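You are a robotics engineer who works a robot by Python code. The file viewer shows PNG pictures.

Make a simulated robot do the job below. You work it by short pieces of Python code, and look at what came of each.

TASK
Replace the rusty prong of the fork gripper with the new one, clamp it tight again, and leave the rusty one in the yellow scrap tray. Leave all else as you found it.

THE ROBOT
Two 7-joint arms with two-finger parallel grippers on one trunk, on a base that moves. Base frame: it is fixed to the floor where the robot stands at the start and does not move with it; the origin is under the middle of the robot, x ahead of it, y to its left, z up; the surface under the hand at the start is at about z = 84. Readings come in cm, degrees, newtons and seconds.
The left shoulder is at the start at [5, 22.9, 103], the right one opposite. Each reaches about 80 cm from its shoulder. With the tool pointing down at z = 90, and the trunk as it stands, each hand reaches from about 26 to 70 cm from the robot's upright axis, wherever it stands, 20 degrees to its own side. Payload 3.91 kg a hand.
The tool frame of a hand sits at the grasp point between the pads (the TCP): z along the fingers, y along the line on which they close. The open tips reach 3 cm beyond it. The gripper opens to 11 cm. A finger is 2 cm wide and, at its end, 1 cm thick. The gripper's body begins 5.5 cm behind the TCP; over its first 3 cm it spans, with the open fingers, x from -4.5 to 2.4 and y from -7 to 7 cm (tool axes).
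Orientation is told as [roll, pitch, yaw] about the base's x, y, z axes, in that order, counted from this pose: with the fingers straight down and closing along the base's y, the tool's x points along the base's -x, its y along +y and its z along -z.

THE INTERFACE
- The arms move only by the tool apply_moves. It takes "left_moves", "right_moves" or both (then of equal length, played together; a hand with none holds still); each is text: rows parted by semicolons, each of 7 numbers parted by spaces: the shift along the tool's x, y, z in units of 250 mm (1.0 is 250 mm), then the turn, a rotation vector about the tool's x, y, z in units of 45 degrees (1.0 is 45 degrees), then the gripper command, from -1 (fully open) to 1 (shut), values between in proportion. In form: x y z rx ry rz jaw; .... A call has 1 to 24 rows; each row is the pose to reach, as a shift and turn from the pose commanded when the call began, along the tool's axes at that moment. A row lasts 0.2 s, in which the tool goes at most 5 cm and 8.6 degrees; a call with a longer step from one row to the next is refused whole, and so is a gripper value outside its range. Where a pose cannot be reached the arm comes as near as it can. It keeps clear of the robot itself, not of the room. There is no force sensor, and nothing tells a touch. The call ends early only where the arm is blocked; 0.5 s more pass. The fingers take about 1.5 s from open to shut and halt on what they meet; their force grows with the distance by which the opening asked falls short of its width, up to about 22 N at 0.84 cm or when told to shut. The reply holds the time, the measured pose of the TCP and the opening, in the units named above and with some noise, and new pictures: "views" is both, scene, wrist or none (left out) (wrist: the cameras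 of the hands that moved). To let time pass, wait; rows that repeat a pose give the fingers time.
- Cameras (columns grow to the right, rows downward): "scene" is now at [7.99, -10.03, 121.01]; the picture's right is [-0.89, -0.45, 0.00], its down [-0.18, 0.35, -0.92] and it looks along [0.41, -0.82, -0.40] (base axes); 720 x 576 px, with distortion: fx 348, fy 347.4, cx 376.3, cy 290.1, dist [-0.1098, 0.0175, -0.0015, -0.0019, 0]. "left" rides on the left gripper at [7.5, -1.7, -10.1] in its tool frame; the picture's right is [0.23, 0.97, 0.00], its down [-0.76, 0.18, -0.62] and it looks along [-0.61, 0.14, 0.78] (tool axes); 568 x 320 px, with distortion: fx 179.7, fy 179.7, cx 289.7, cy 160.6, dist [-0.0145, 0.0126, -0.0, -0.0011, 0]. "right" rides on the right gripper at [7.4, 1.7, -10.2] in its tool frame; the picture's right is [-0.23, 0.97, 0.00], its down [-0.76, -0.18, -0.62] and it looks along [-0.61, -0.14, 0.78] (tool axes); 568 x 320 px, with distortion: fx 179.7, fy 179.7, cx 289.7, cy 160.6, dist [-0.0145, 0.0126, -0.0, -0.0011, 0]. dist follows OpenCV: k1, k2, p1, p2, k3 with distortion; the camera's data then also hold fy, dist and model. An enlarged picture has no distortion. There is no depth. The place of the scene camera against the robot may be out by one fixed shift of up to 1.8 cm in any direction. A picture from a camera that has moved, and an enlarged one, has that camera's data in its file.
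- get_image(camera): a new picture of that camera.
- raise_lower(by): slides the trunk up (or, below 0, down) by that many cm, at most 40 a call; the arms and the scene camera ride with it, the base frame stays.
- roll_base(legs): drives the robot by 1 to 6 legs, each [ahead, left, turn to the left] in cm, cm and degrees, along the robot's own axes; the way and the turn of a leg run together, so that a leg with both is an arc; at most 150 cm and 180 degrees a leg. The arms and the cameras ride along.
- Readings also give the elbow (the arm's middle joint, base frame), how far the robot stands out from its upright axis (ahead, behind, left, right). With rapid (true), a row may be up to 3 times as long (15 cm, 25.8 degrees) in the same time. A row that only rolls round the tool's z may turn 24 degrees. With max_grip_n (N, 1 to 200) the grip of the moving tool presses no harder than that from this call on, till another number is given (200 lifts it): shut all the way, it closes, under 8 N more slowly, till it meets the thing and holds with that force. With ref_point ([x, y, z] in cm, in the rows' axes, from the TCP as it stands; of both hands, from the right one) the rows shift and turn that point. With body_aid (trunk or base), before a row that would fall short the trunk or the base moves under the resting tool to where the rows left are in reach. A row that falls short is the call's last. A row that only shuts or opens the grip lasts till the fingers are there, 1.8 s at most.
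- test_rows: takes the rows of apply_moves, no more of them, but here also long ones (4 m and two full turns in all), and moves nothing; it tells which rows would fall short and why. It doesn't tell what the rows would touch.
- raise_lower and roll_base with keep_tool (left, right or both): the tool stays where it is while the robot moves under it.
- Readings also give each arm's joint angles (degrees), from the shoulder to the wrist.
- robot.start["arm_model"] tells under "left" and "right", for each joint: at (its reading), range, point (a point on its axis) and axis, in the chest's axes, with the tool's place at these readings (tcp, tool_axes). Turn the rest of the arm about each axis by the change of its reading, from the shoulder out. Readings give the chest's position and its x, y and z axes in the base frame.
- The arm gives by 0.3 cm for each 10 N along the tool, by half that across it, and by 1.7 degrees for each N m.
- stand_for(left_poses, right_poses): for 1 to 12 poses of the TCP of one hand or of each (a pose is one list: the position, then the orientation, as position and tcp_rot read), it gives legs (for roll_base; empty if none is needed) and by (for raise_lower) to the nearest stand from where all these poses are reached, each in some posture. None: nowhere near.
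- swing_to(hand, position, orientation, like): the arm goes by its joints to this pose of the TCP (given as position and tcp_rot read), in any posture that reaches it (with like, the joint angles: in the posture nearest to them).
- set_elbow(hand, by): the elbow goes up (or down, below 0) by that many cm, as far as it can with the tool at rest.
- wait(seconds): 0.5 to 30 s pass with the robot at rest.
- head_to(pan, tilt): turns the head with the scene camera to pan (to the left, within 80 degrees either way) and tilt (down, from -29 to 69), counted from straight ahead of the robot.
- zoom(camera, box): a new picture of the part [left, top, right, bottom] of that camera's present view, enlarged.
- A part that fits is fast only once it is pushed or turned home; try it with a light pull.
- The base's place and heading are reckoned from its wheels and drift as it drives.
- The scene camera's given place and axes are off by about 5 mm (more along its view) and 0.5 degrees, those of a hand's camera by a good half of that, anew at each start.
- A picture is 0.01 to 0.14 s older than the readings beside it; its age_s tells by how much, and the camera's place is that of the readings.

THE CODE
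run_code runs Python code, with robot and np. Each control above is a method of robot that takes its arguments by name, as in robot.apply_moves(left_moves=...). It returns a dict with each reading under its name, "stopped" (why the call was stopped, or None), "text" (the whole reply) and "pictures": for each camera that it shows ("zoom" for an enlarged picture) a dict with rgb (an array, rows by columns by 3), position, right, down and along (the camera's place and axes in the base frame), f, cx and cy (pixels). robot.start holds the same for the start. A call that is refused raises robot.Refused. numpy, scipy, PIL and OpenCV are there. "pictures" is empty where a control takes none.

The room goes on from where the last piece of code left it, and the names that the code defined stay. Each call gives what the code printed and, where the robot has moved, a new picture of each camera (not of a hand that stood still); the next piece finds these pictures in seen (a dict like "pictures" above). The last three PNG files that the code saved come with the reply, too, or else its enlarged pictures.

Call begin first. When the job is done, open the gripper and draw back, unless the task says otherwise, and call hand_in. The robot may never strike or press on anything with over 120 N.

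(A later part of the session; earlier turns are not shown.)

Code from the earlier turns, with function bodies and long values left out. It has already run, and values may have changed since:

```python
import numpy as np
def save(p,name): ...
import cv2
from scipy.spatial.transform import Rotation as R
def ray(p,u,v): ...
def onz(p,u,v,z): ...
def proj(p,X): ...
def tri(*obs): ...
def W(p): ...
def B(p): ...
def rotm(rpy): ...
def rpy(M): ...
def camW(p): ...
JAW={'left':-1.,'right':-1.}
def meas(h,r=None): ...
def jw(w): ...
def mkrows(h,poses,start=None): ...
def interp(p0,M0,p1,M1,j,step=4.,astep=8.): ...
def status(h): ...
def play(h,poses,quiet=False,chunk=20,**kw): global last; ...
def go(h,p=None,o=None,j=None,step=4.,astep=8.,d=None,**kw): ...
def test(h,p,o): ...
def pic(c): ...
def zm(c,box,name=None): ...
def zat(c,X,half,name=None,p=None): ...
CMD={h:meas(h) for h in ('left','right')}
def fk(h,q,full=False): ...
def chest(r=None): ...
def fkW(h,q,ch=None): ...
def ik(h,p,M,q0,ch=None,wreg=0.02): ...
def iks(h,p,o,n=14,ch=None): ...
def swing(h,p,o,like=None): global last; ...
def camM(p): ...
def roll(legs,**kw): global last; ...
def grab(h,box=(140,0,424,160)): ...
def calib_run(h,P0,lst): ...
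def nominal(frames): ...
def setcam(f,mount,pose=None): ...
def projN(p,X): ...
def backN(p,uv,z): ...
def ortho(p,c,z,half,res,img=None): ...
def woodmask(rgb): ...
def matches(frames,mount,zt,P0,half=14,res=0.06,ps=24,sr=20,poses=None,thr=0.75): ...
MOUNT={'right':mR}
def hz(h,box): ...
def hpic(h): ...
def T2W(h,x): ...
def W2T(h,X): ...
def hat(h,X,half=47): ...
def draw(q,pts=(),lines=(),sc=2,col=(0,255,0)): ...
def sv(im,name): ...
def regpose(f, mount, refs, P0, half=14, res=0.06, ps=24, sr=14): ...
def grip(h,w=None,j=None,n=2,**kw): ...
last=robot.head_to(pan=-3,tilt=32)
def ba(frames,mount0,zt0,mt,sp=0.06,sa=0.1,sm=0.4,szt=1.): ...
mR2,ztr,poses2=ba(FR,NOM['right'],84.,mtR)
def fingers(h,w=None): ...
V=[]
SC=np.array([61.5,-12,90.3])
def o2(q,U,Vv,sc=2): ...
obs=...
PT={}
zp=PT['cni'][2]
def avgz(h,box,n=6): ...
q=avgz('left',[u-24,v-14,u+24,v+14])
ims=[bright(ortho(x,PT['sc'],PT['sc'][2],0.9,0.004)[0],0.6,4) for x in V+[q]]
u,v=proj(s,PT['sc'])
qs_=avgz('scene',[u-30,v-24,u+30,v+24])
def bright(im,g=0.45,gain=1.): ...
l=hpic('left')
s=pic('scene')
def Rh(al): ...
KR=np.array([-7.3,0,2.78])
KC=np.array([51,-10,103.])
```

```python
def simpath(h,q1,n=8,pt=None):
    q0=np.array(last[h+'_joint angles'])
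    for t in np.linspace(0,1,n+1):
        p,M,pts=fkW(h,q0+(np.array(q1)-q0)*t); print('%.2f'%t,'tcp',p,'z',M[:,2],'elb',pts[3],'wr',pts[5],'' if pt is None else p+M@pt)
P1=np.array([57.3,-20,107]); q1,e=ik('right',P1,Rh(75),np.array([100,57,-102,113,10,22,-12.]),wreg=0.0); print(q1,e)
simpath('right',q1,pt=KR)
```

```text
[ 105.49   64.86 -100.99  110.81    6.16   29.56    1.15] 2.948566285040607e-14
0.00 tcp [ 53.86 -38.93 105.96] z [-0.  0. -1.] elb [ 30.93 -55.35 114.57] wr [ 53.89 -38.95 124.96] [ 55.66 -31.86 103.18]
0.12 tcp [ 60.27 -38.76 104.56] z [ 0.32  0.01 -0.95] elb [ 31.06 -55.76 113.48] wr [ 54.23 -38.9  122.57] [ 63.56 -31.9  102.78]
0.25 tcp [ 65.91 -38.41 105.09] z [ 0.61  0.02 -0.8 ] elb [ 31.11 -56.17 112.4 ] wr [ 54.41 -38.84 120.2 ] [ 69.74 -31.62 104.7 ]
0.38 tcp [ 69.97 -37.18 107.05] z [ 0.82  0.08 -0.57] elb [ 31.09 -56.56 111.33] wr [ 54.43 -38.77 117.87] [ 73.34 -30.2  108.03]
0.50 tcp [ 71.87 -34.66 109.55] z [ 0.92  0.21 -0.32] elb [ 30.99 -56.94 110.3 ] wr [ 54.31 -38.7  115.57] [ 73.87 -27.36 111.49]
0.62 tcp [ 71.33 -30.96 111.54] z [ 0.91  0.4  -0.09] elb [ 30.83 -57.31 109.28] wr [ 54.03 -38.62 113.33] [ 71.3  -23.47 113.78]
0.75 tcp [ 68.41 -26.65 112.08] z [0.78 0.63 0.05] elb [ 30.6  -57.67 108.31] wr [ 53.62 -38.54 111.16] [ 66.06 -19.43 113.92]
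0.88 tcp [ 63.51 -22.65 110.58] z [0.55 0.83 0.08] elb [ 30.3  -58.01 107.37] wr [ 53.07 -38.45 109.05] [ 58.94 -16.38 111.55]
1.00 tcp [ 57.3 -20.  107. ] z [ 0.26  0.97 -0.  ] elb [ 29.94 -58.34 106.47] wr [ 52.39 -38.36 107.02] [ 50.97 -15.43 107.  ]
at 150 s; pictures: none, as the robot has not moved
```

```python
go('left',[48,12,111],quiet=True)
swing('right',P1,Rh(75),like=q1)
go('right',KC-Rh(75)@KR,step=2)
s=zat('scene',KC+[2,0,-1],70,'a.png')
```

```text
Traceback (most recent call last):
  File "code34", line 3, in <module>
    swing('right',P1,Rh(75),like=q1)
    ~~~~~^^^^^^^^^^^^^^^^^^^^^^^^^^^
  File "code9", line 6, in swing
    last=robot.swing_to(hand=h,position=[float(x) for x in B(p)],orientation=[float(x) for x in rpy(RW@M)],**kw)
Refused: it found no way there; nothing moved
at 151 s; pictures: scene, left
```

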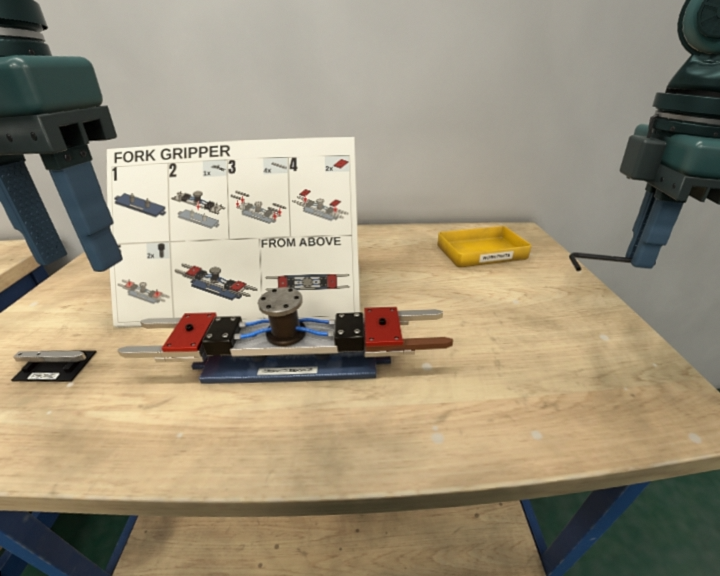

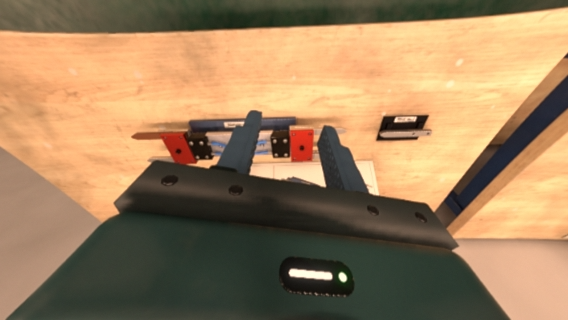

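```python
def swingq(h,q1,n=3):
    q0=np.array(last[h+'_joint angles']); q1=np.array(q1)
    for t in np.linspace(0,1,n+1)[1:]:
        qq=q0+(q1-q0)*t; p,M,_=fkW(h,qq); swing(h,p,M,like=qq)
swingq('right',q1)
go('right',KC-Rh(75)@KR,Rh(75),step=2)
s=zat('scene',KC+[2,0,-1],70,'a.png')
```

```text
right at [ 68.83 -37.71 106.34] rpy [-46.5 -18.8  77.2] err [0.01 0.01 0.05] 0.1deg w 0.48 J [119.8, 58.3, -100.0, 98.5, 77.3, -63.5, -24.1] t 152.3
right at [ 70.61 -29.66 111.74] rpy [-87.8 -18.2 118. ] err [-0.05 -0.08 -0.05] 0.3deg w 0.48 J [127.3, 58.8, -120.1, 104.7, 19.1, -12.2, 17.8] t 154.5
right at [ 57.2  -19.85 107.17] rpy [-90.    0.2 164.9] err [-0.15  0.09  0.02] 0.2deg w 0.48 J [104.8, 64.8, -99.9, 110.8, 5.2, 29.3, 2.2] t 156.1
right at [ 57.27 -14.5  102.95] rpy [-90.    0.1 164.8] err [-0.06  0.07 -0.05] 0.2deg w 0.48 J [94.3, 58.0, -95.1, 113.1, 7.7, 19.9, -6.6] t 157.4
at 157 s; pictures: scene, right, a.png
```

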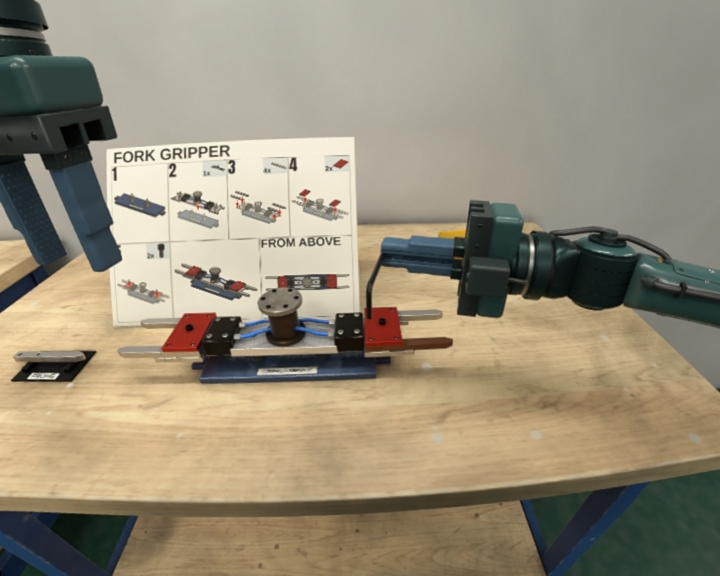

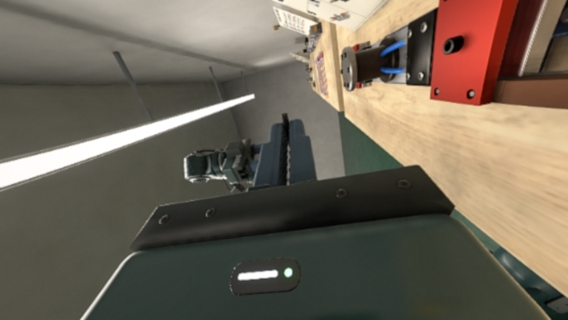

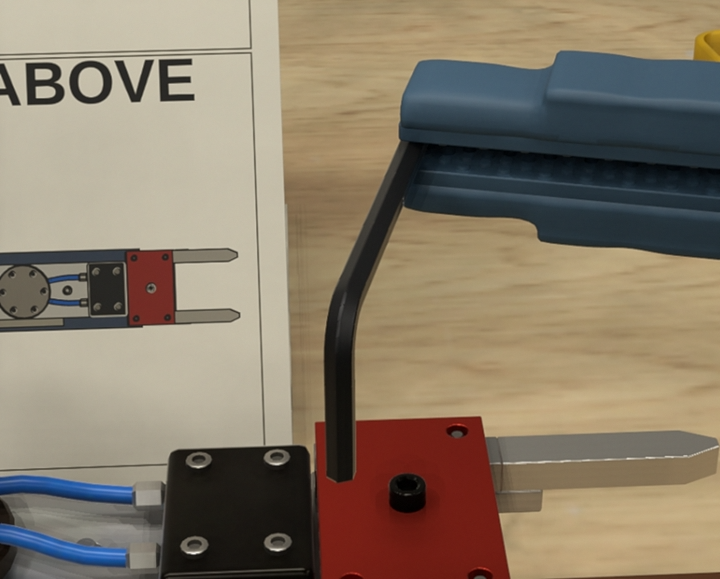

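```python
KL=np.array([0.55,0,1.3])
ML=rotm([0,0,-15]); PL=KC-ML@KL
go('left',PL+[0,0,6],ML,j=jw(2.5),step=3)
go('left',PL+[0,0,2.5],step=1)
def keylines(C,e1,dn):
    return [[C+9.05*e1,C+0.8*e1,C+0.23*e1+0.23*dn,C+0.8*dn,C+3.27*dn]]
e1=Rh(75)[:,0]; dn=np.array([0,0,-1.])
q=hz('left',[225,90,355,163])
sv(draw(q,lines=fingers('left')+keylines(KC,e1,dn)),'a.png')
s=zat('scene',KC+[2,0,1],70); sv(draw(s,lines=fingers('left')+keylines(KC,e1,dn),sc=1),'b.png')
```

```text
left at [ 51.57 -10.16 110.24] rpy [  0.1   0.1 -15.1] err [ 0.04 -0.02 -0.06] 0.2deg w 2.48 J [133.7, 6.3, -101.3, 73.6, 133.1, -97.7, 50.6] t 159.5
left at [ 51.6  -10.08 106.89] rpy [  0.1   0.  -15. ] err [0.07 0.07 0.09] 0.1deg w 2.48 J [131.9, 7.7, -103.2, 79.3, 131.7, -92.5, 52.4] t 160.6
at 161 s; pictures: scene, left, a.png, b.png
```

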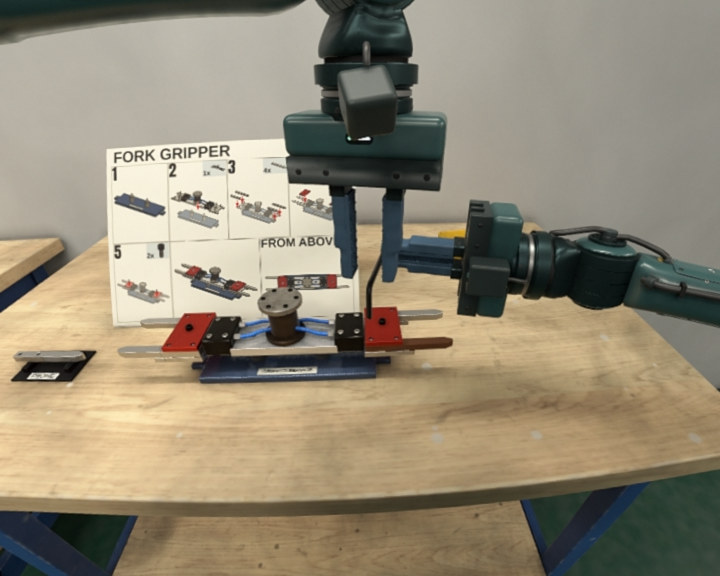

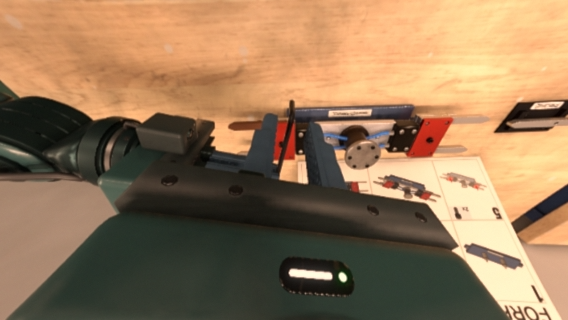

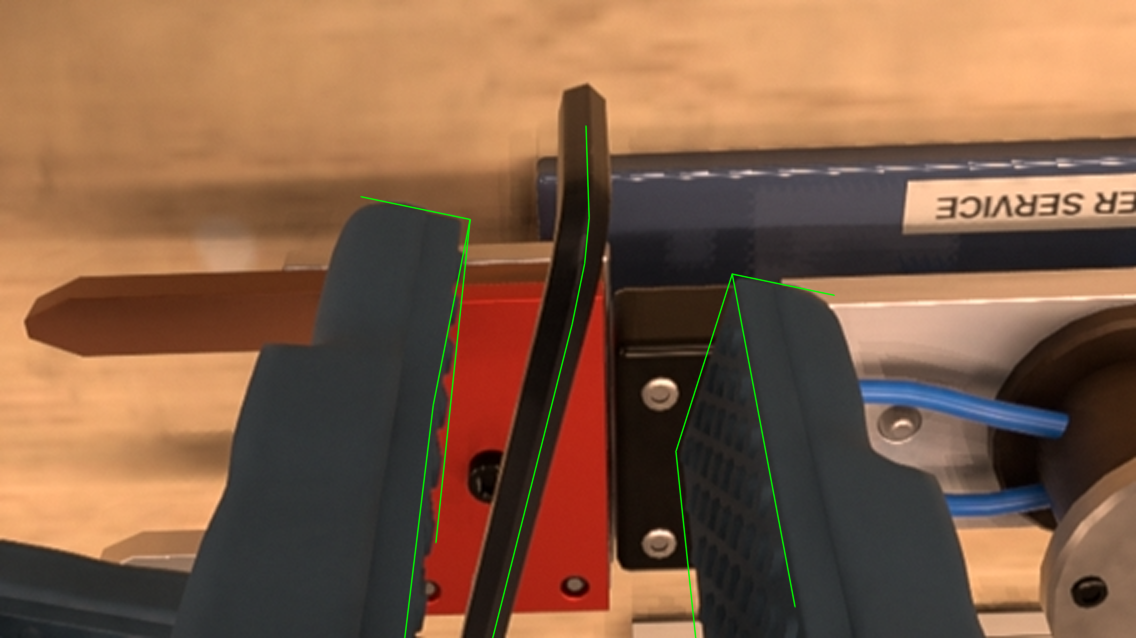

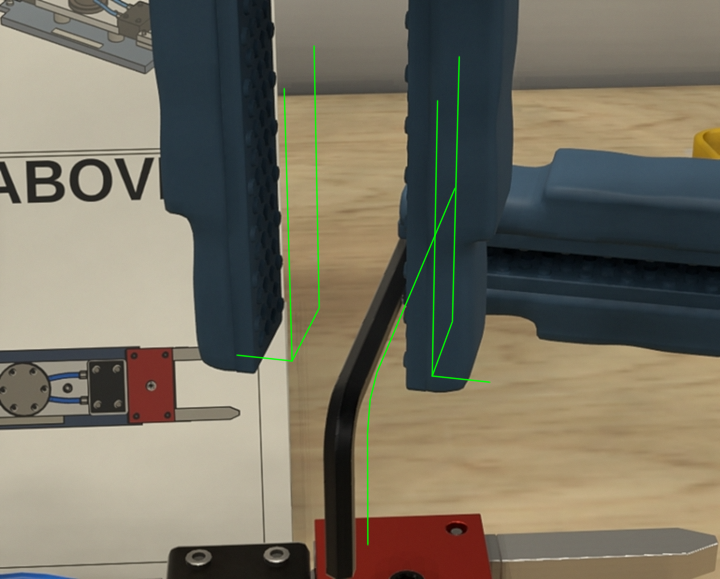

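```python
PL2=PL+ML@np.array([0.15,-0.07,0.1])
go('left',PL2,step=0.8)
grip('left',1.0,quiet=True)
grip('left',j=1,n=4)
HAND=dict(L=(CMD['left'][0].copy(),CMD['left'][1].copy()),R=(CMD['right'][0].copy(),CMD['right'][1].copy()),qR=last['right_joint angles'],qL=last['left_joint angles'])
s=zat('scene',KC+[2,0,1],70,'a.png')
grip('right',2.5,n=4)
go('right',CMD['right'][0]-CMD['right'][1][:,2]*5,step=1.5)
status('left')
q=hz('left',[240,90,335,143]); sv(draw(q,lines=fingers('left')+keylines(T2W('left',KL),-ML[:,0],dn)),'b.png')
s=zat('scene',KC+[2,0,1],70,'c.png')
```

```text
left at [ 51.29 -10.11 104.14] rpy [  0.1   0.  -15. ] err [-0.08  0.06 -0.06] 0.1deg w 2.48 J [130.1, 8.6, -103.8, 83.3, 130.0, -89.2, 54.3] t 161.7
left at [ 51.29 -10.11 104.14] rpy [  0.1   0.  -15. ] err [-0.08  0.06 -0.06] 0.1deg w 0.48 J [130.1, 8.6, -103.8, 83.2, 130.0, -89.2, 54.3] t 163.7
right at [ 57.29 -14.49 102.94] rpy [-90.    0.1 164.9] err [-0.05  0.09 -0.06] 0.1deg w 2.48 J [94.4, 58.0, -95.1, 113.1, 7.7, 20.0, -6.5] t 165.1
right at [ 56.09 -19.48 102.99] rpy [-90.    0.2 164.8] err [ 0.06 -0.08 -0.01] 0.3deg w 2.48 J [95.7, 66.4, -96.4, 114.5, 5.6, 26.8, -4.6] t 166.3
left at [ 51.3  -10.1  104.14] rpy [  0.   0. -15.] err [-0.07  0.07 -0.06] 0.0deg w 0.48 J [130.1, 8.6, -103.8, 83.2, 130.0, -89.2, 54.3] t 166.3
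at 166 s; pictures: scene, right, left, a.png, b.png, c.png
```

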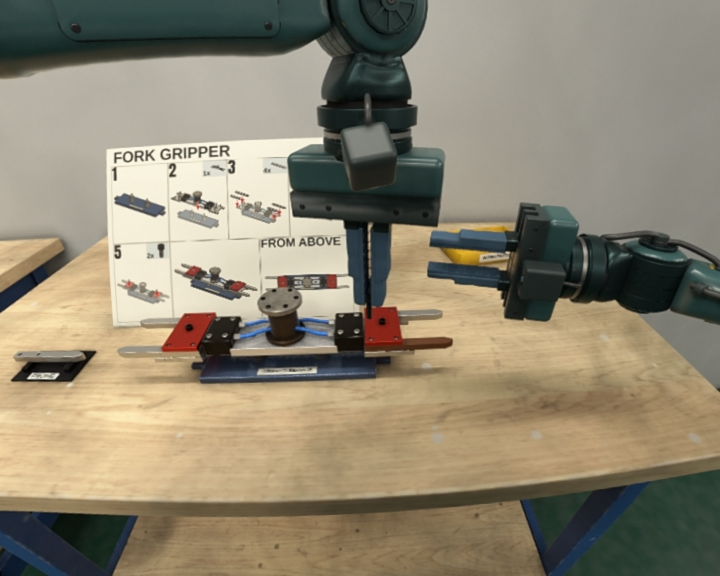

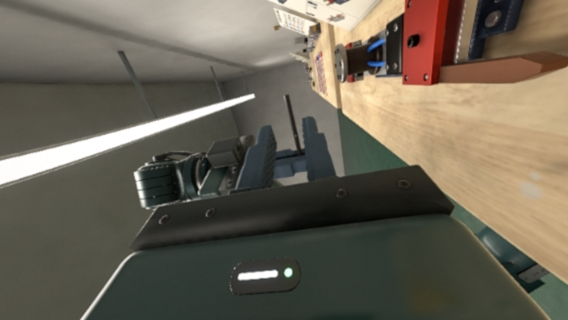

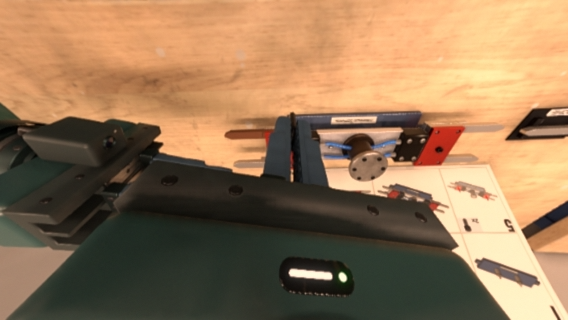

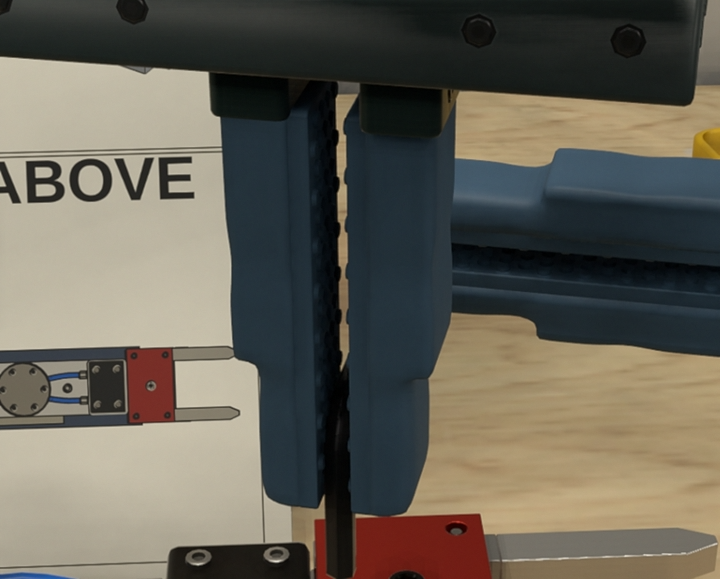

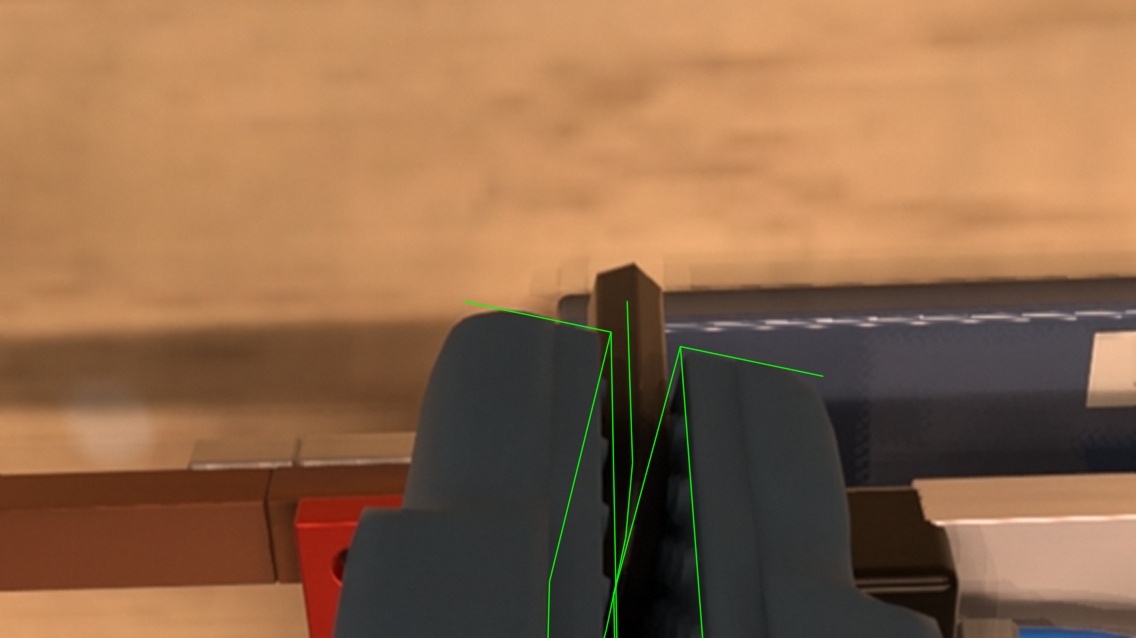

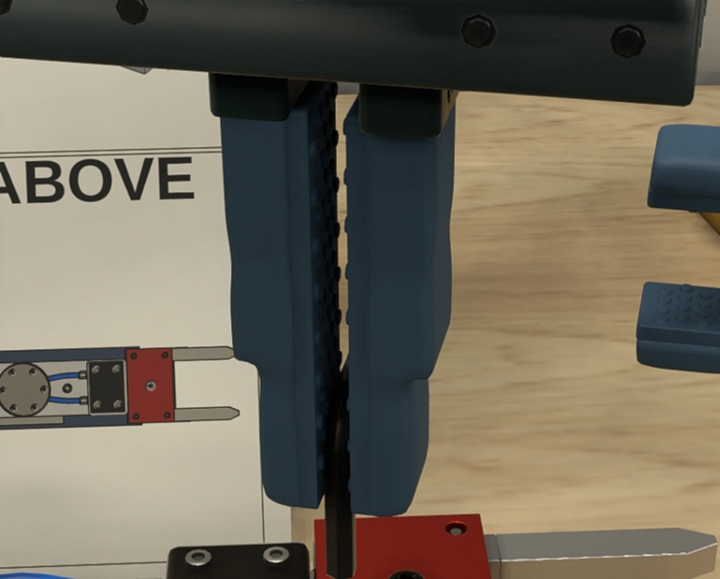

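```python
go('right',[57,-29,103],Rh(80),step=3,quiet=True)
go('right',[57,-29,98.5],step=2)
SC=PT['sc'].copy()
KT=np.array([0.55,0,4.57])
def Lpose(tip,yaw): M=rotm([0,0,yaw]); return np.array(tip)-M@KT,M
go('left',*Lpose([58,-12,99],-15),step=2,quiet=True)
go('left',*Lpose(SC+[0,0,5],-54.4),step=2,quiet=True)
go('left',*Lpose(SC+[0,0,5],-90),step=2)
tip=T2W('left',KT)
s=zat('scene',tip+[0,-3,0],60,'a.png'); sk=s
q=hat('right',tip+[0,0,-2],47); save(q,'b.png')
```

```text
right at [ 57.17 -28.92  98.54] rpy [-90.    0.1 170. ] err [0.17 0.08 0.04] 0.1deg w 2.48 J [88.8, 72.5, -96.3, 100.6, 4.1, 52.1, -9.4] t 168.6
left at [ 61.77 -12.54 100.72] rpy [  0.1  -0.2 -89.8] err [ 0.01  0.1  -0.01] 0.3deg w 0.48 J [114.9, -3.4, -100.1, 52.7, 116.6, -96.2, -34.5] t 172.8
at 173 s; pictures: scene, right, left, a.png, b.png
```

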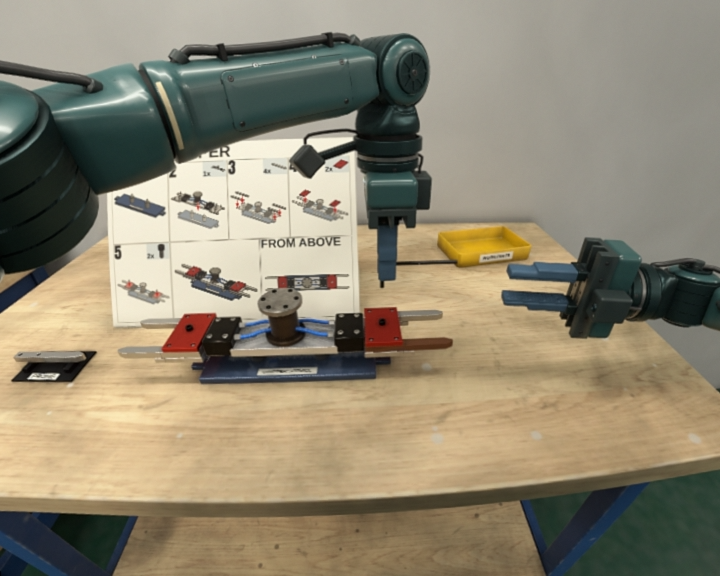

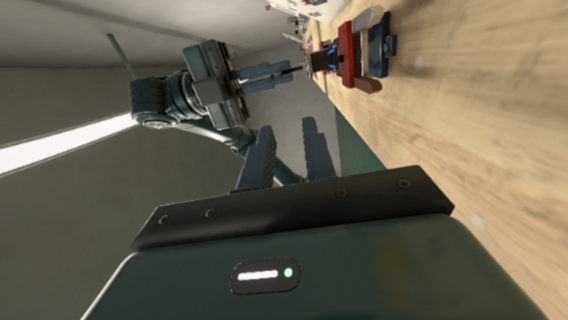

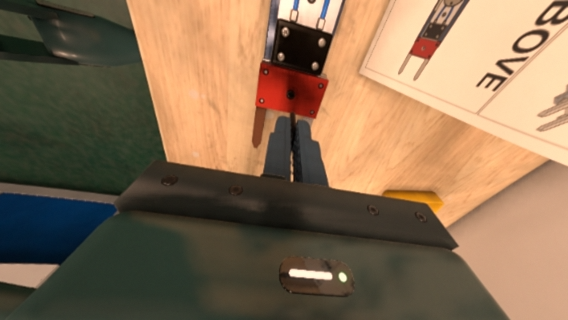

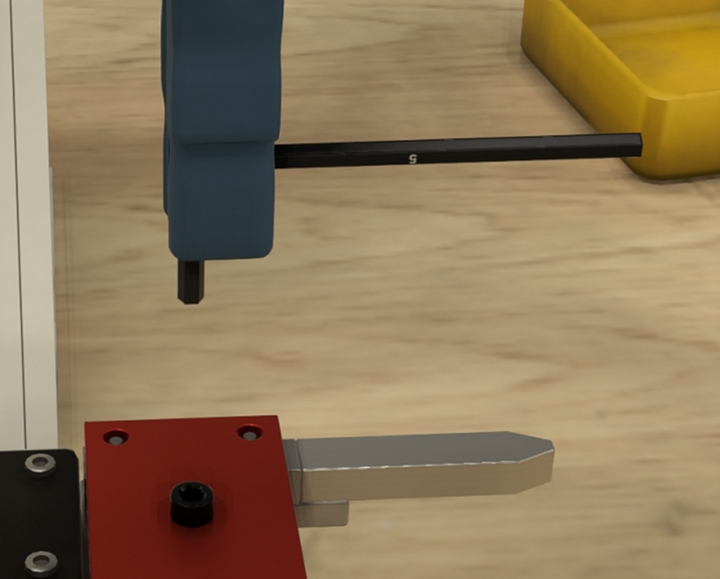

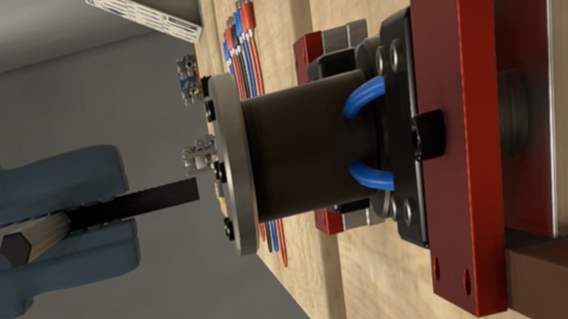

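```python
def vplane(q,C,ax,hw=2.5,hh=2.,res=0.008,grid=0.5,g=0.6,gain=1.5):
    # ax: horizontal unit vector pointing to picture right
    a=(np.arange(int(2*hw/res))*res-hw); b=(hh-np.arange(int(2*hh/res))*res)
    X=np.array(C)+a[None,:,None]*np.array(ax)+b[:,None,None]*np.array([0,0,1.])
    uv=projN(q,X).astype(np.float32); im=bright(cv2.remap(q['rgb'],uv[...,0],uv[...,1],cv2.INTER_CUBIC),g,gain)
    im=np.ascontiguousarray(im)
    for t in np.arange(-int(hw/grid),int(hw/grid)+1)*grid:
        u=int(round((t+hw)/res)); cv2.line(im,(u,0),(u,8),(0,255,0),1); cv2.line(im,(u,im.shape[0]-9),(u,im.shape[0]),(0,255,0),1)
    return im
def look_pose(h,cam,target,xdir,off=10):
    # tool z = direction to target turned by off degrees toward tool x
    d=np.array(target,float)-np.array(cam,float); d/=np.linalg.norm(d)
    x=np.array(xdir,float); x-=d*(x@d); x/=np.linalg.norm(x); a=np.radians(off)
    z=d*np.cos(a)+x*np.sin(a); x2=x*np.cos(a)-d*np.sin(a); M=np.array([x2,np.cross(z,x2),z]).T
    return np.array(cam,float)-M@MOUNT[h][0],M
pR,MR=look_pose('right',[61.8,-36.5,103.5],SC,[1,0,0],off=8); print(pR,MR[:,2],pR+3*MR[:,2])
go('right',pR,MR,step=2)
go('left',*Lpose(SC+[0,0,3],-174.4),step=2,quiet=True)
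go('left',*Lpose(SC+[0,0,0.5],-174.4),step=0.7)
SS={}
def two(C=None,name='a.png',hw=2.,hh=1.6,res=0.005):
    C=SC if C is None else C
    s=zat('scene',C,30); q=hat('right',C,24); SS['s']=s;SS['r']=q
    s2=dict(s); s2['position']=s['position']+SOFF
    sv(np.hstack([vplane(s2,C,[0,-1,0],hw,hh,res),vplane(q,C,[1,0,0],hw,hh,res)]),name)
SOFF=np.array([0,-0.5,0.])
two()
q=hz('left',[265,95,320,126]); sv(bright(draw(q,[SC,T2W('left',KT)]),0.6,1.3),'b.png')
```

```text
[ 55.93 -25.61 100.01] [ 0.14  0.88 -0.45] [ 56.34 -22.96  98.67]
right at [ 55.82 -25.5   99.93] rpy [-63.6   3.5 172.6] err [-0.11  0.11 -0.08] 0.4deg w 2.48 J [109.5, 68.1, -104.2, 106.5, -29.2, 50.3, 23.2] t 174.0
left at [ 61.23 -11.96  96.16] rpy [   0.1    0.1 -174.5] err [ 0.02  0.19 -0.07] 0.2deg w 0.48 J [107.4, 0.6, -94.8, 61.5, 107.5, -94.3, -113.9] t 177.9
at 178 s; pictures: scene, right, left, a.png, b.png
```

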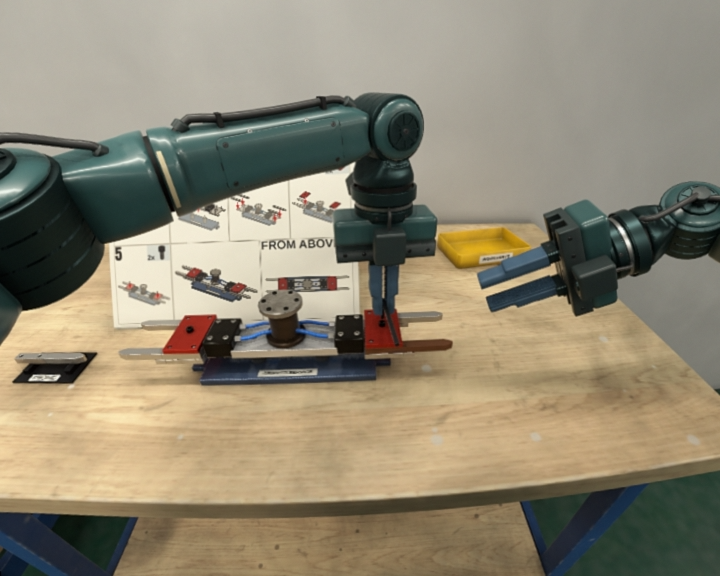

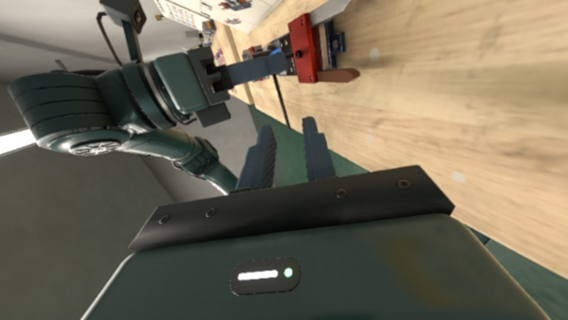

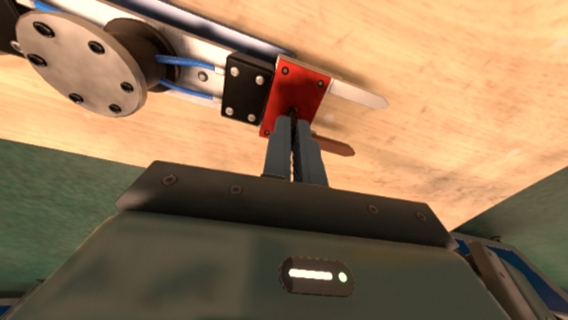

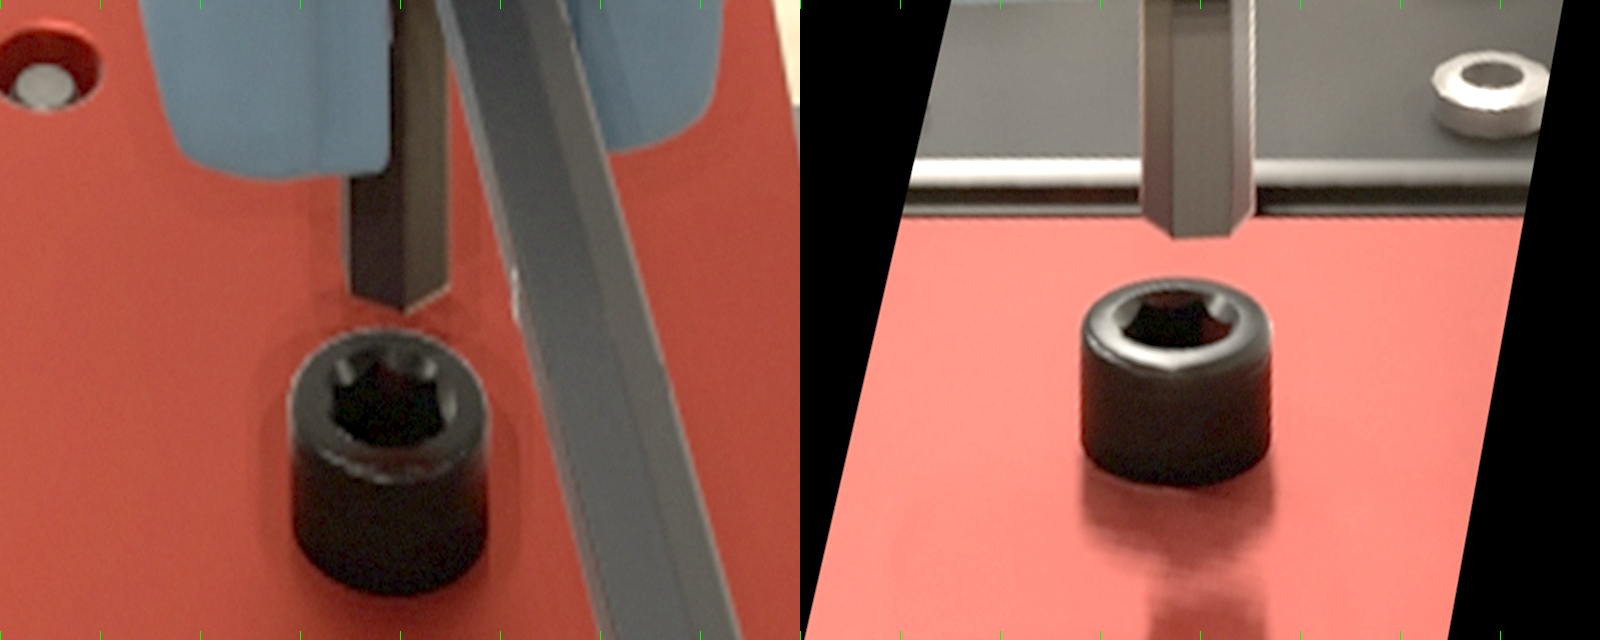

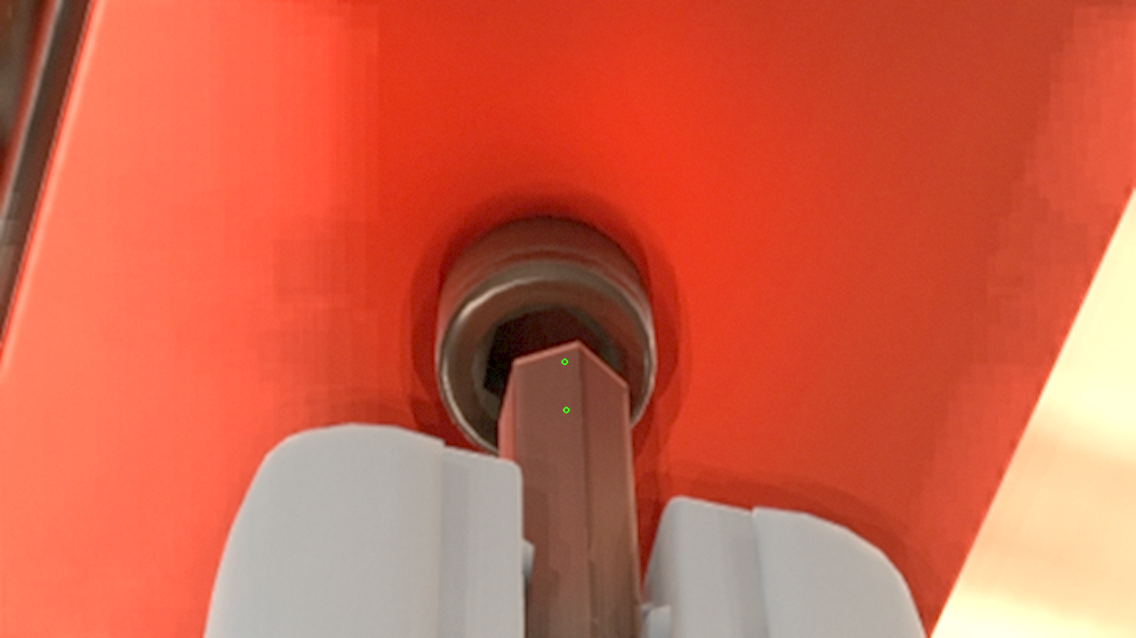

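```python
go('left',d=[-0.1,0.055,-0.42],step=0.2)
def lview(name='b.png',pts=()):
    q=hz('left',[265,95,320,126]); sv(bright(draw(q,pts),0.6,1.3),name); return q
two(); lview()
```

```text
left at [ 61.06 -11.98  95.83] rpy [   0.1    0.1 -174.5] err [-0.06  0.11  0.02] 0.2deg w 0.48 J [107.1, 0.9, -94.8, 62.3, 107.2, -93.9, -113.5] t 178.7
at 179 s; pictures: scene, left, a.png, b.png
```

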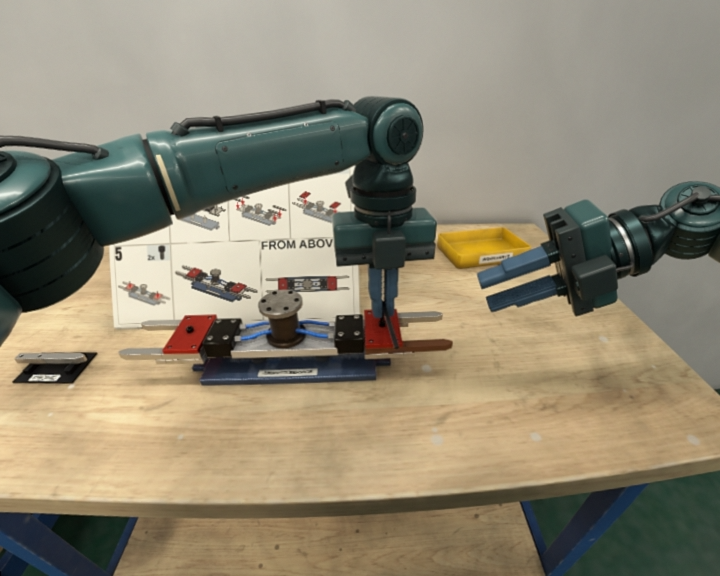

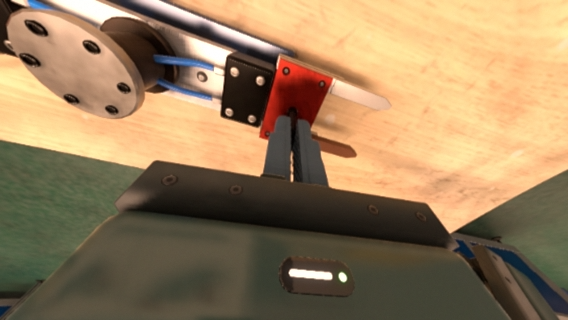

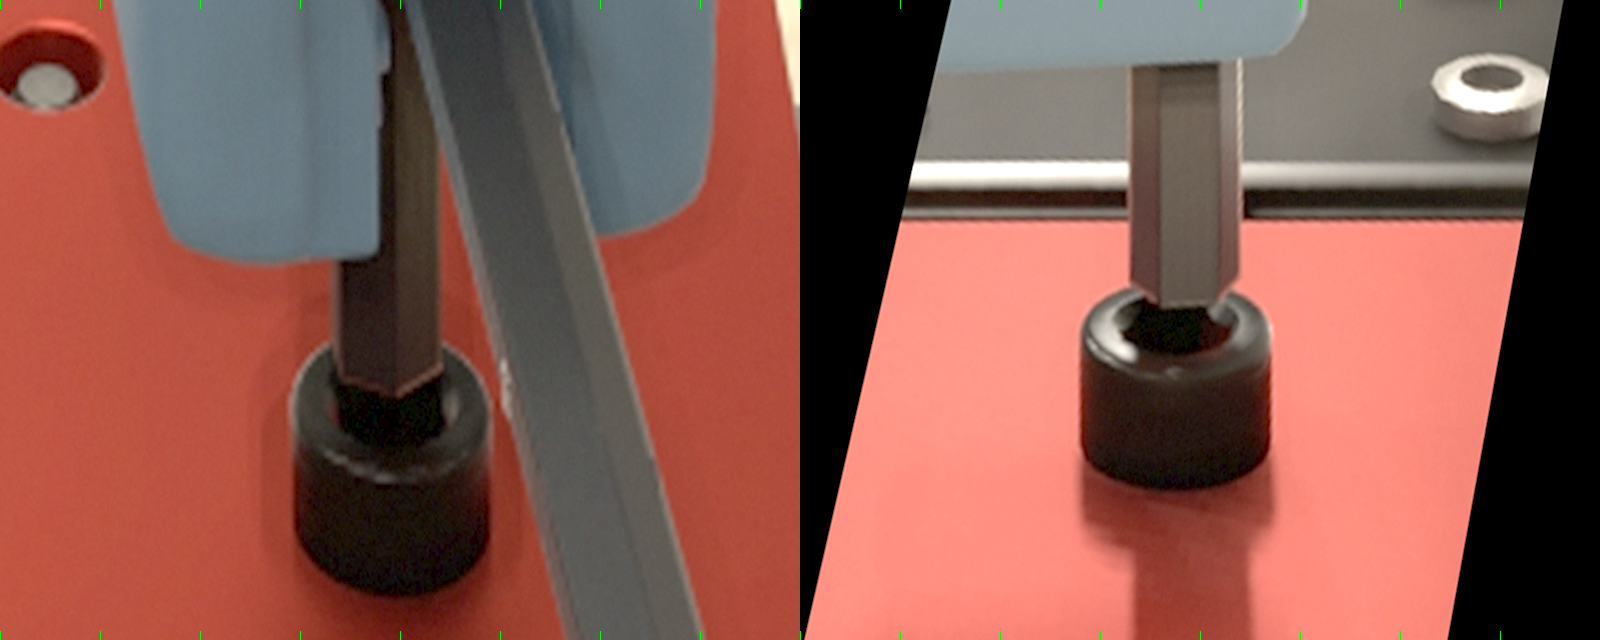

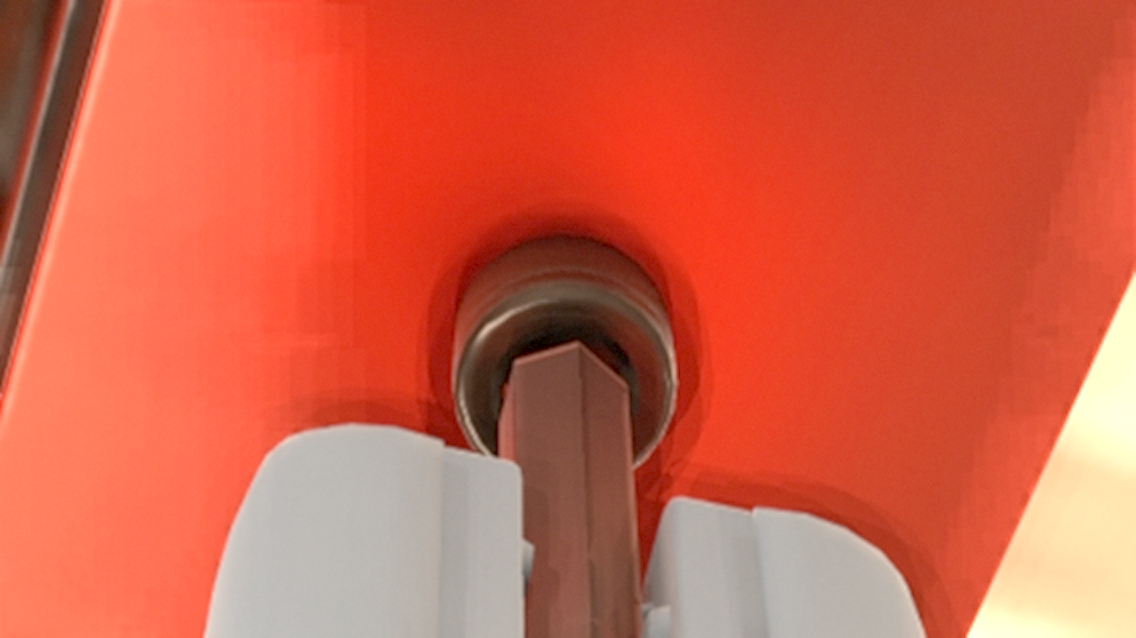

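```python
go('left',d=[-0.04,-0.0,-0.3],step=0.1)
two(name='c.png')
go('left',d=[0,0,-0.3],step=0.1)
two(); lview()
```

```text
left at [ 61.13 -12.06  95.7 ] rpy [   0.2    0.2 -174.5] err [0.05 0.03 0.19] 0.3deg w 0.48 J [106.9, 1.2, -94.9, 62.9, 106.9, -93.5, -113.1] t 179.8
left at [ 61.09 -12.05  95.35] rpy [   0.2    0.1 -174.6] err [0.02 0.04 0.14] 0.3deg w 0.48 J [106.6, 1.2, -94.9, 63.1, 106.8, -93.3, -113.0] t 180.5
at 181 s; pictures: scene, left, c.png, a.png, b.png
```

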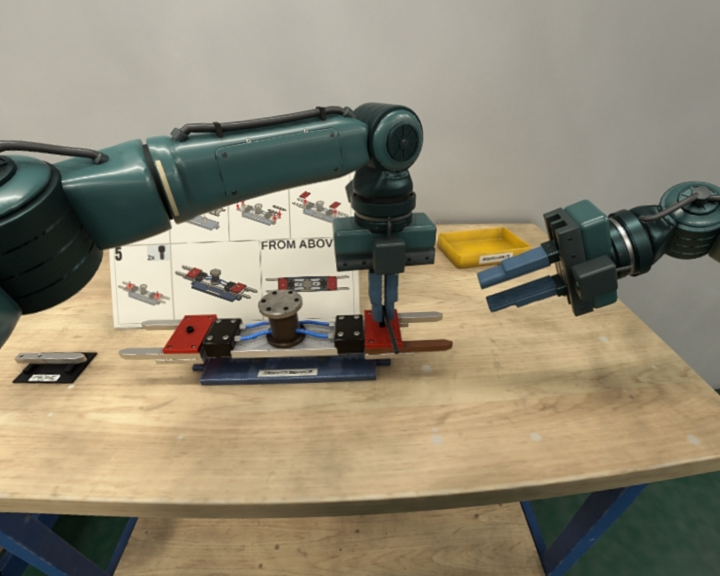

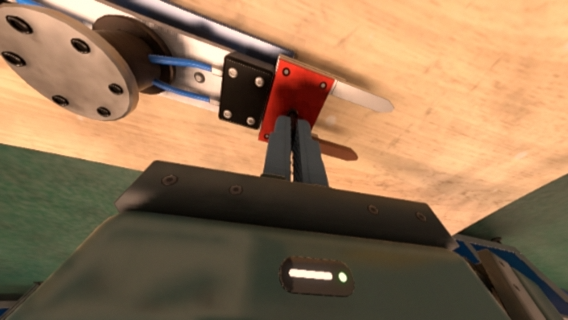

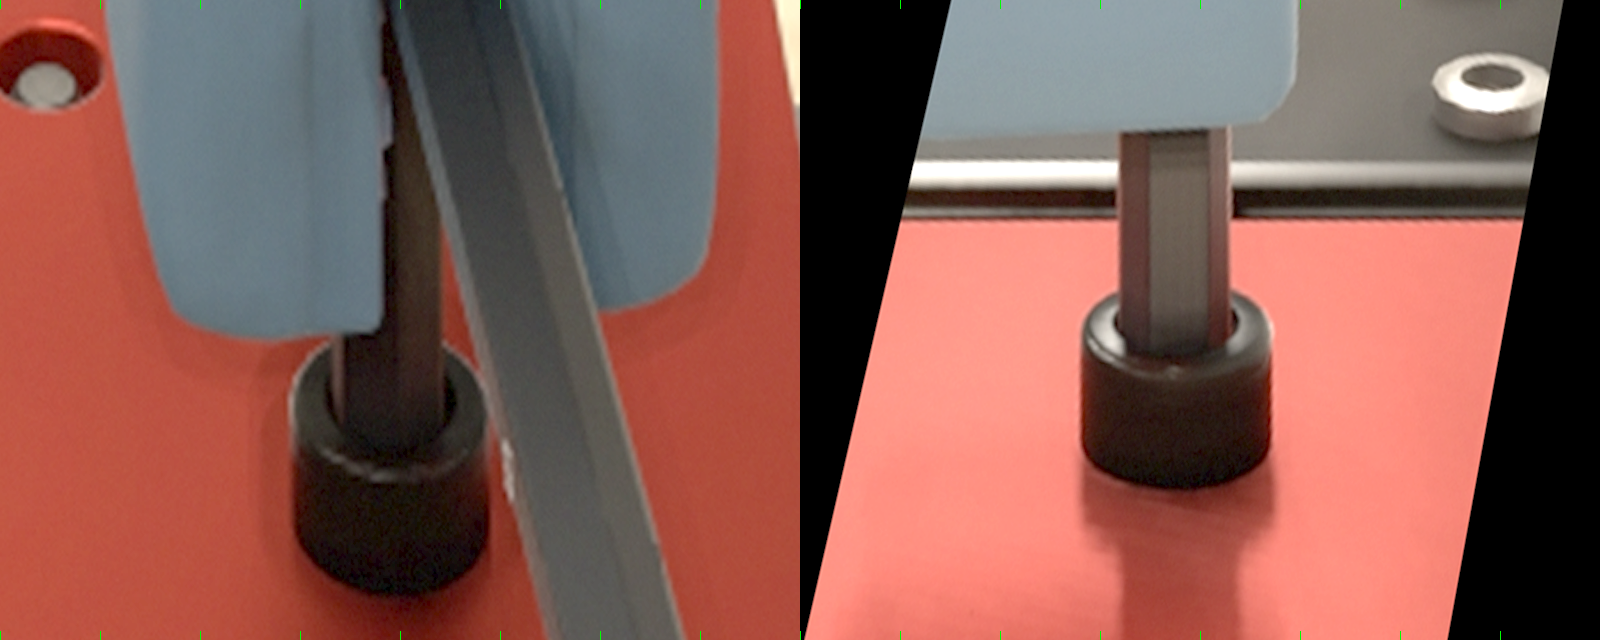

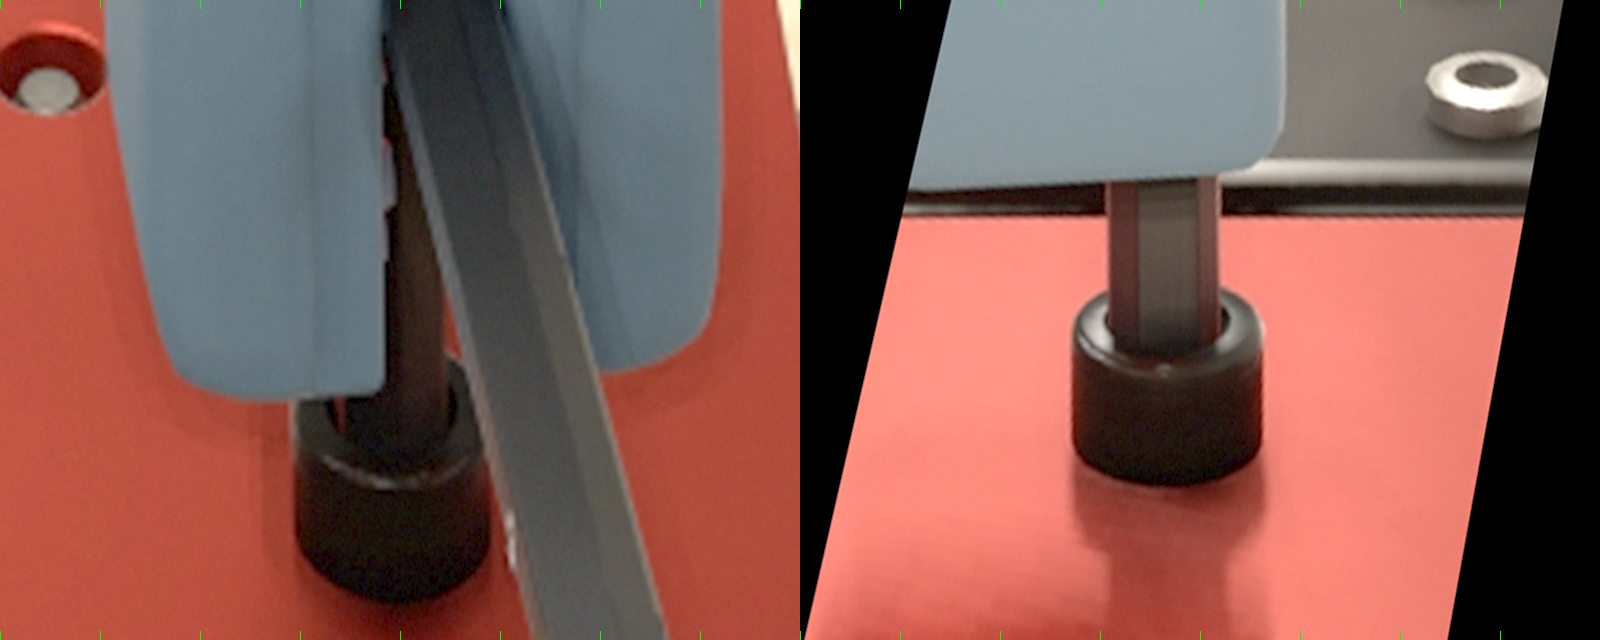

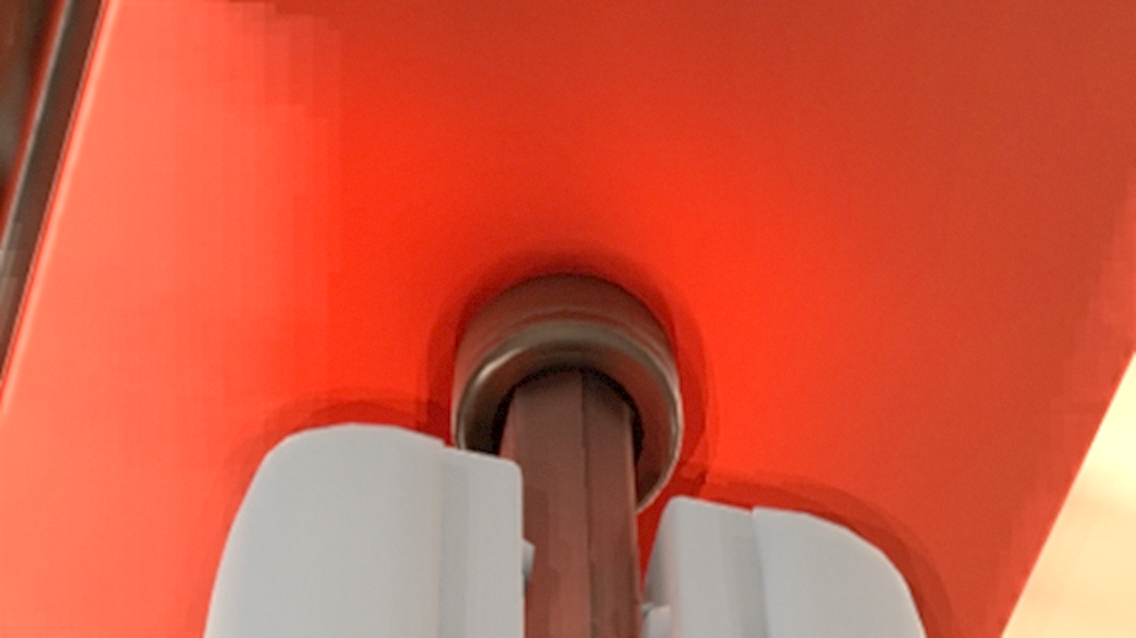

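```python
KT=np.array([0.53,0,4.55])
go('left',d=[0,0,-0.08],step=0.1)
AX=T2W('left',KT); YAW=-174.4; print('axis',AX)
def turn(dy,dz=0.,astep=6.,quiet=False,**kw):
    global YAW,AX
    n=max(1,int(np.ceil(abs(dy)/astep))); poses=[]
    for i in range(1,n+1):
        p,M=Lpose(AX+[0,0,dz*i/n],YAW+dy*i/n); poses.append((p,M,JAW['left']))
    ok=play('left',poses,quiet=True,**kw)
    YAW+=dy; AX=AX+[0,0,dz]
    p,M=meas('left'); pc,Mc=CMD['left']
    if not quiet: print('yaw %.1f'%YAW,'rot err',R.from_matrix(M@Mc.T).as_rotvec(degrees=True),'pos err',p-pc,'w',last['left_gripper_width'],'J7',last['left_joint angles'][6])
    return ok
for i in range(4): turn(3,astep=2)
two(); lview()
```

```text
left at [ 61.1  -12.04  95.35] rpy [   0.1    0.1 -174.6] err [0.03 0.05 0.22] 0.2deg w 0.48 J [106.6, 1.1, -94.9, 62.9, 106.8, -93.4, -113.1] t 180.8
axis [ 61.6  -12.04  90.58]
yaw -171.4 rot err [-0.01  0.1   0.  ] pos err [0.03 0.04 0.22] w 0.48 J7 -110.1
yaw -168.4 rot err [ 0.06 -0.29  0.  ] pos err [-0.07  0.02  0.3 ] w 0.48 J7 -106.9
yaw -165.4 rot err [-0.05 -0.22 -0.4 ] pos err [-0.05  0.03  0.3 ] w 0.48 J7 -104.3
yaw -162.4 rot err [-0.23 -0.28 -0.1 ] pos err [-0.06  0.04  0.3 ] w 0.48 J7 -101.0
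at 183 s; pictures: scene, left, a.png, b.png
```

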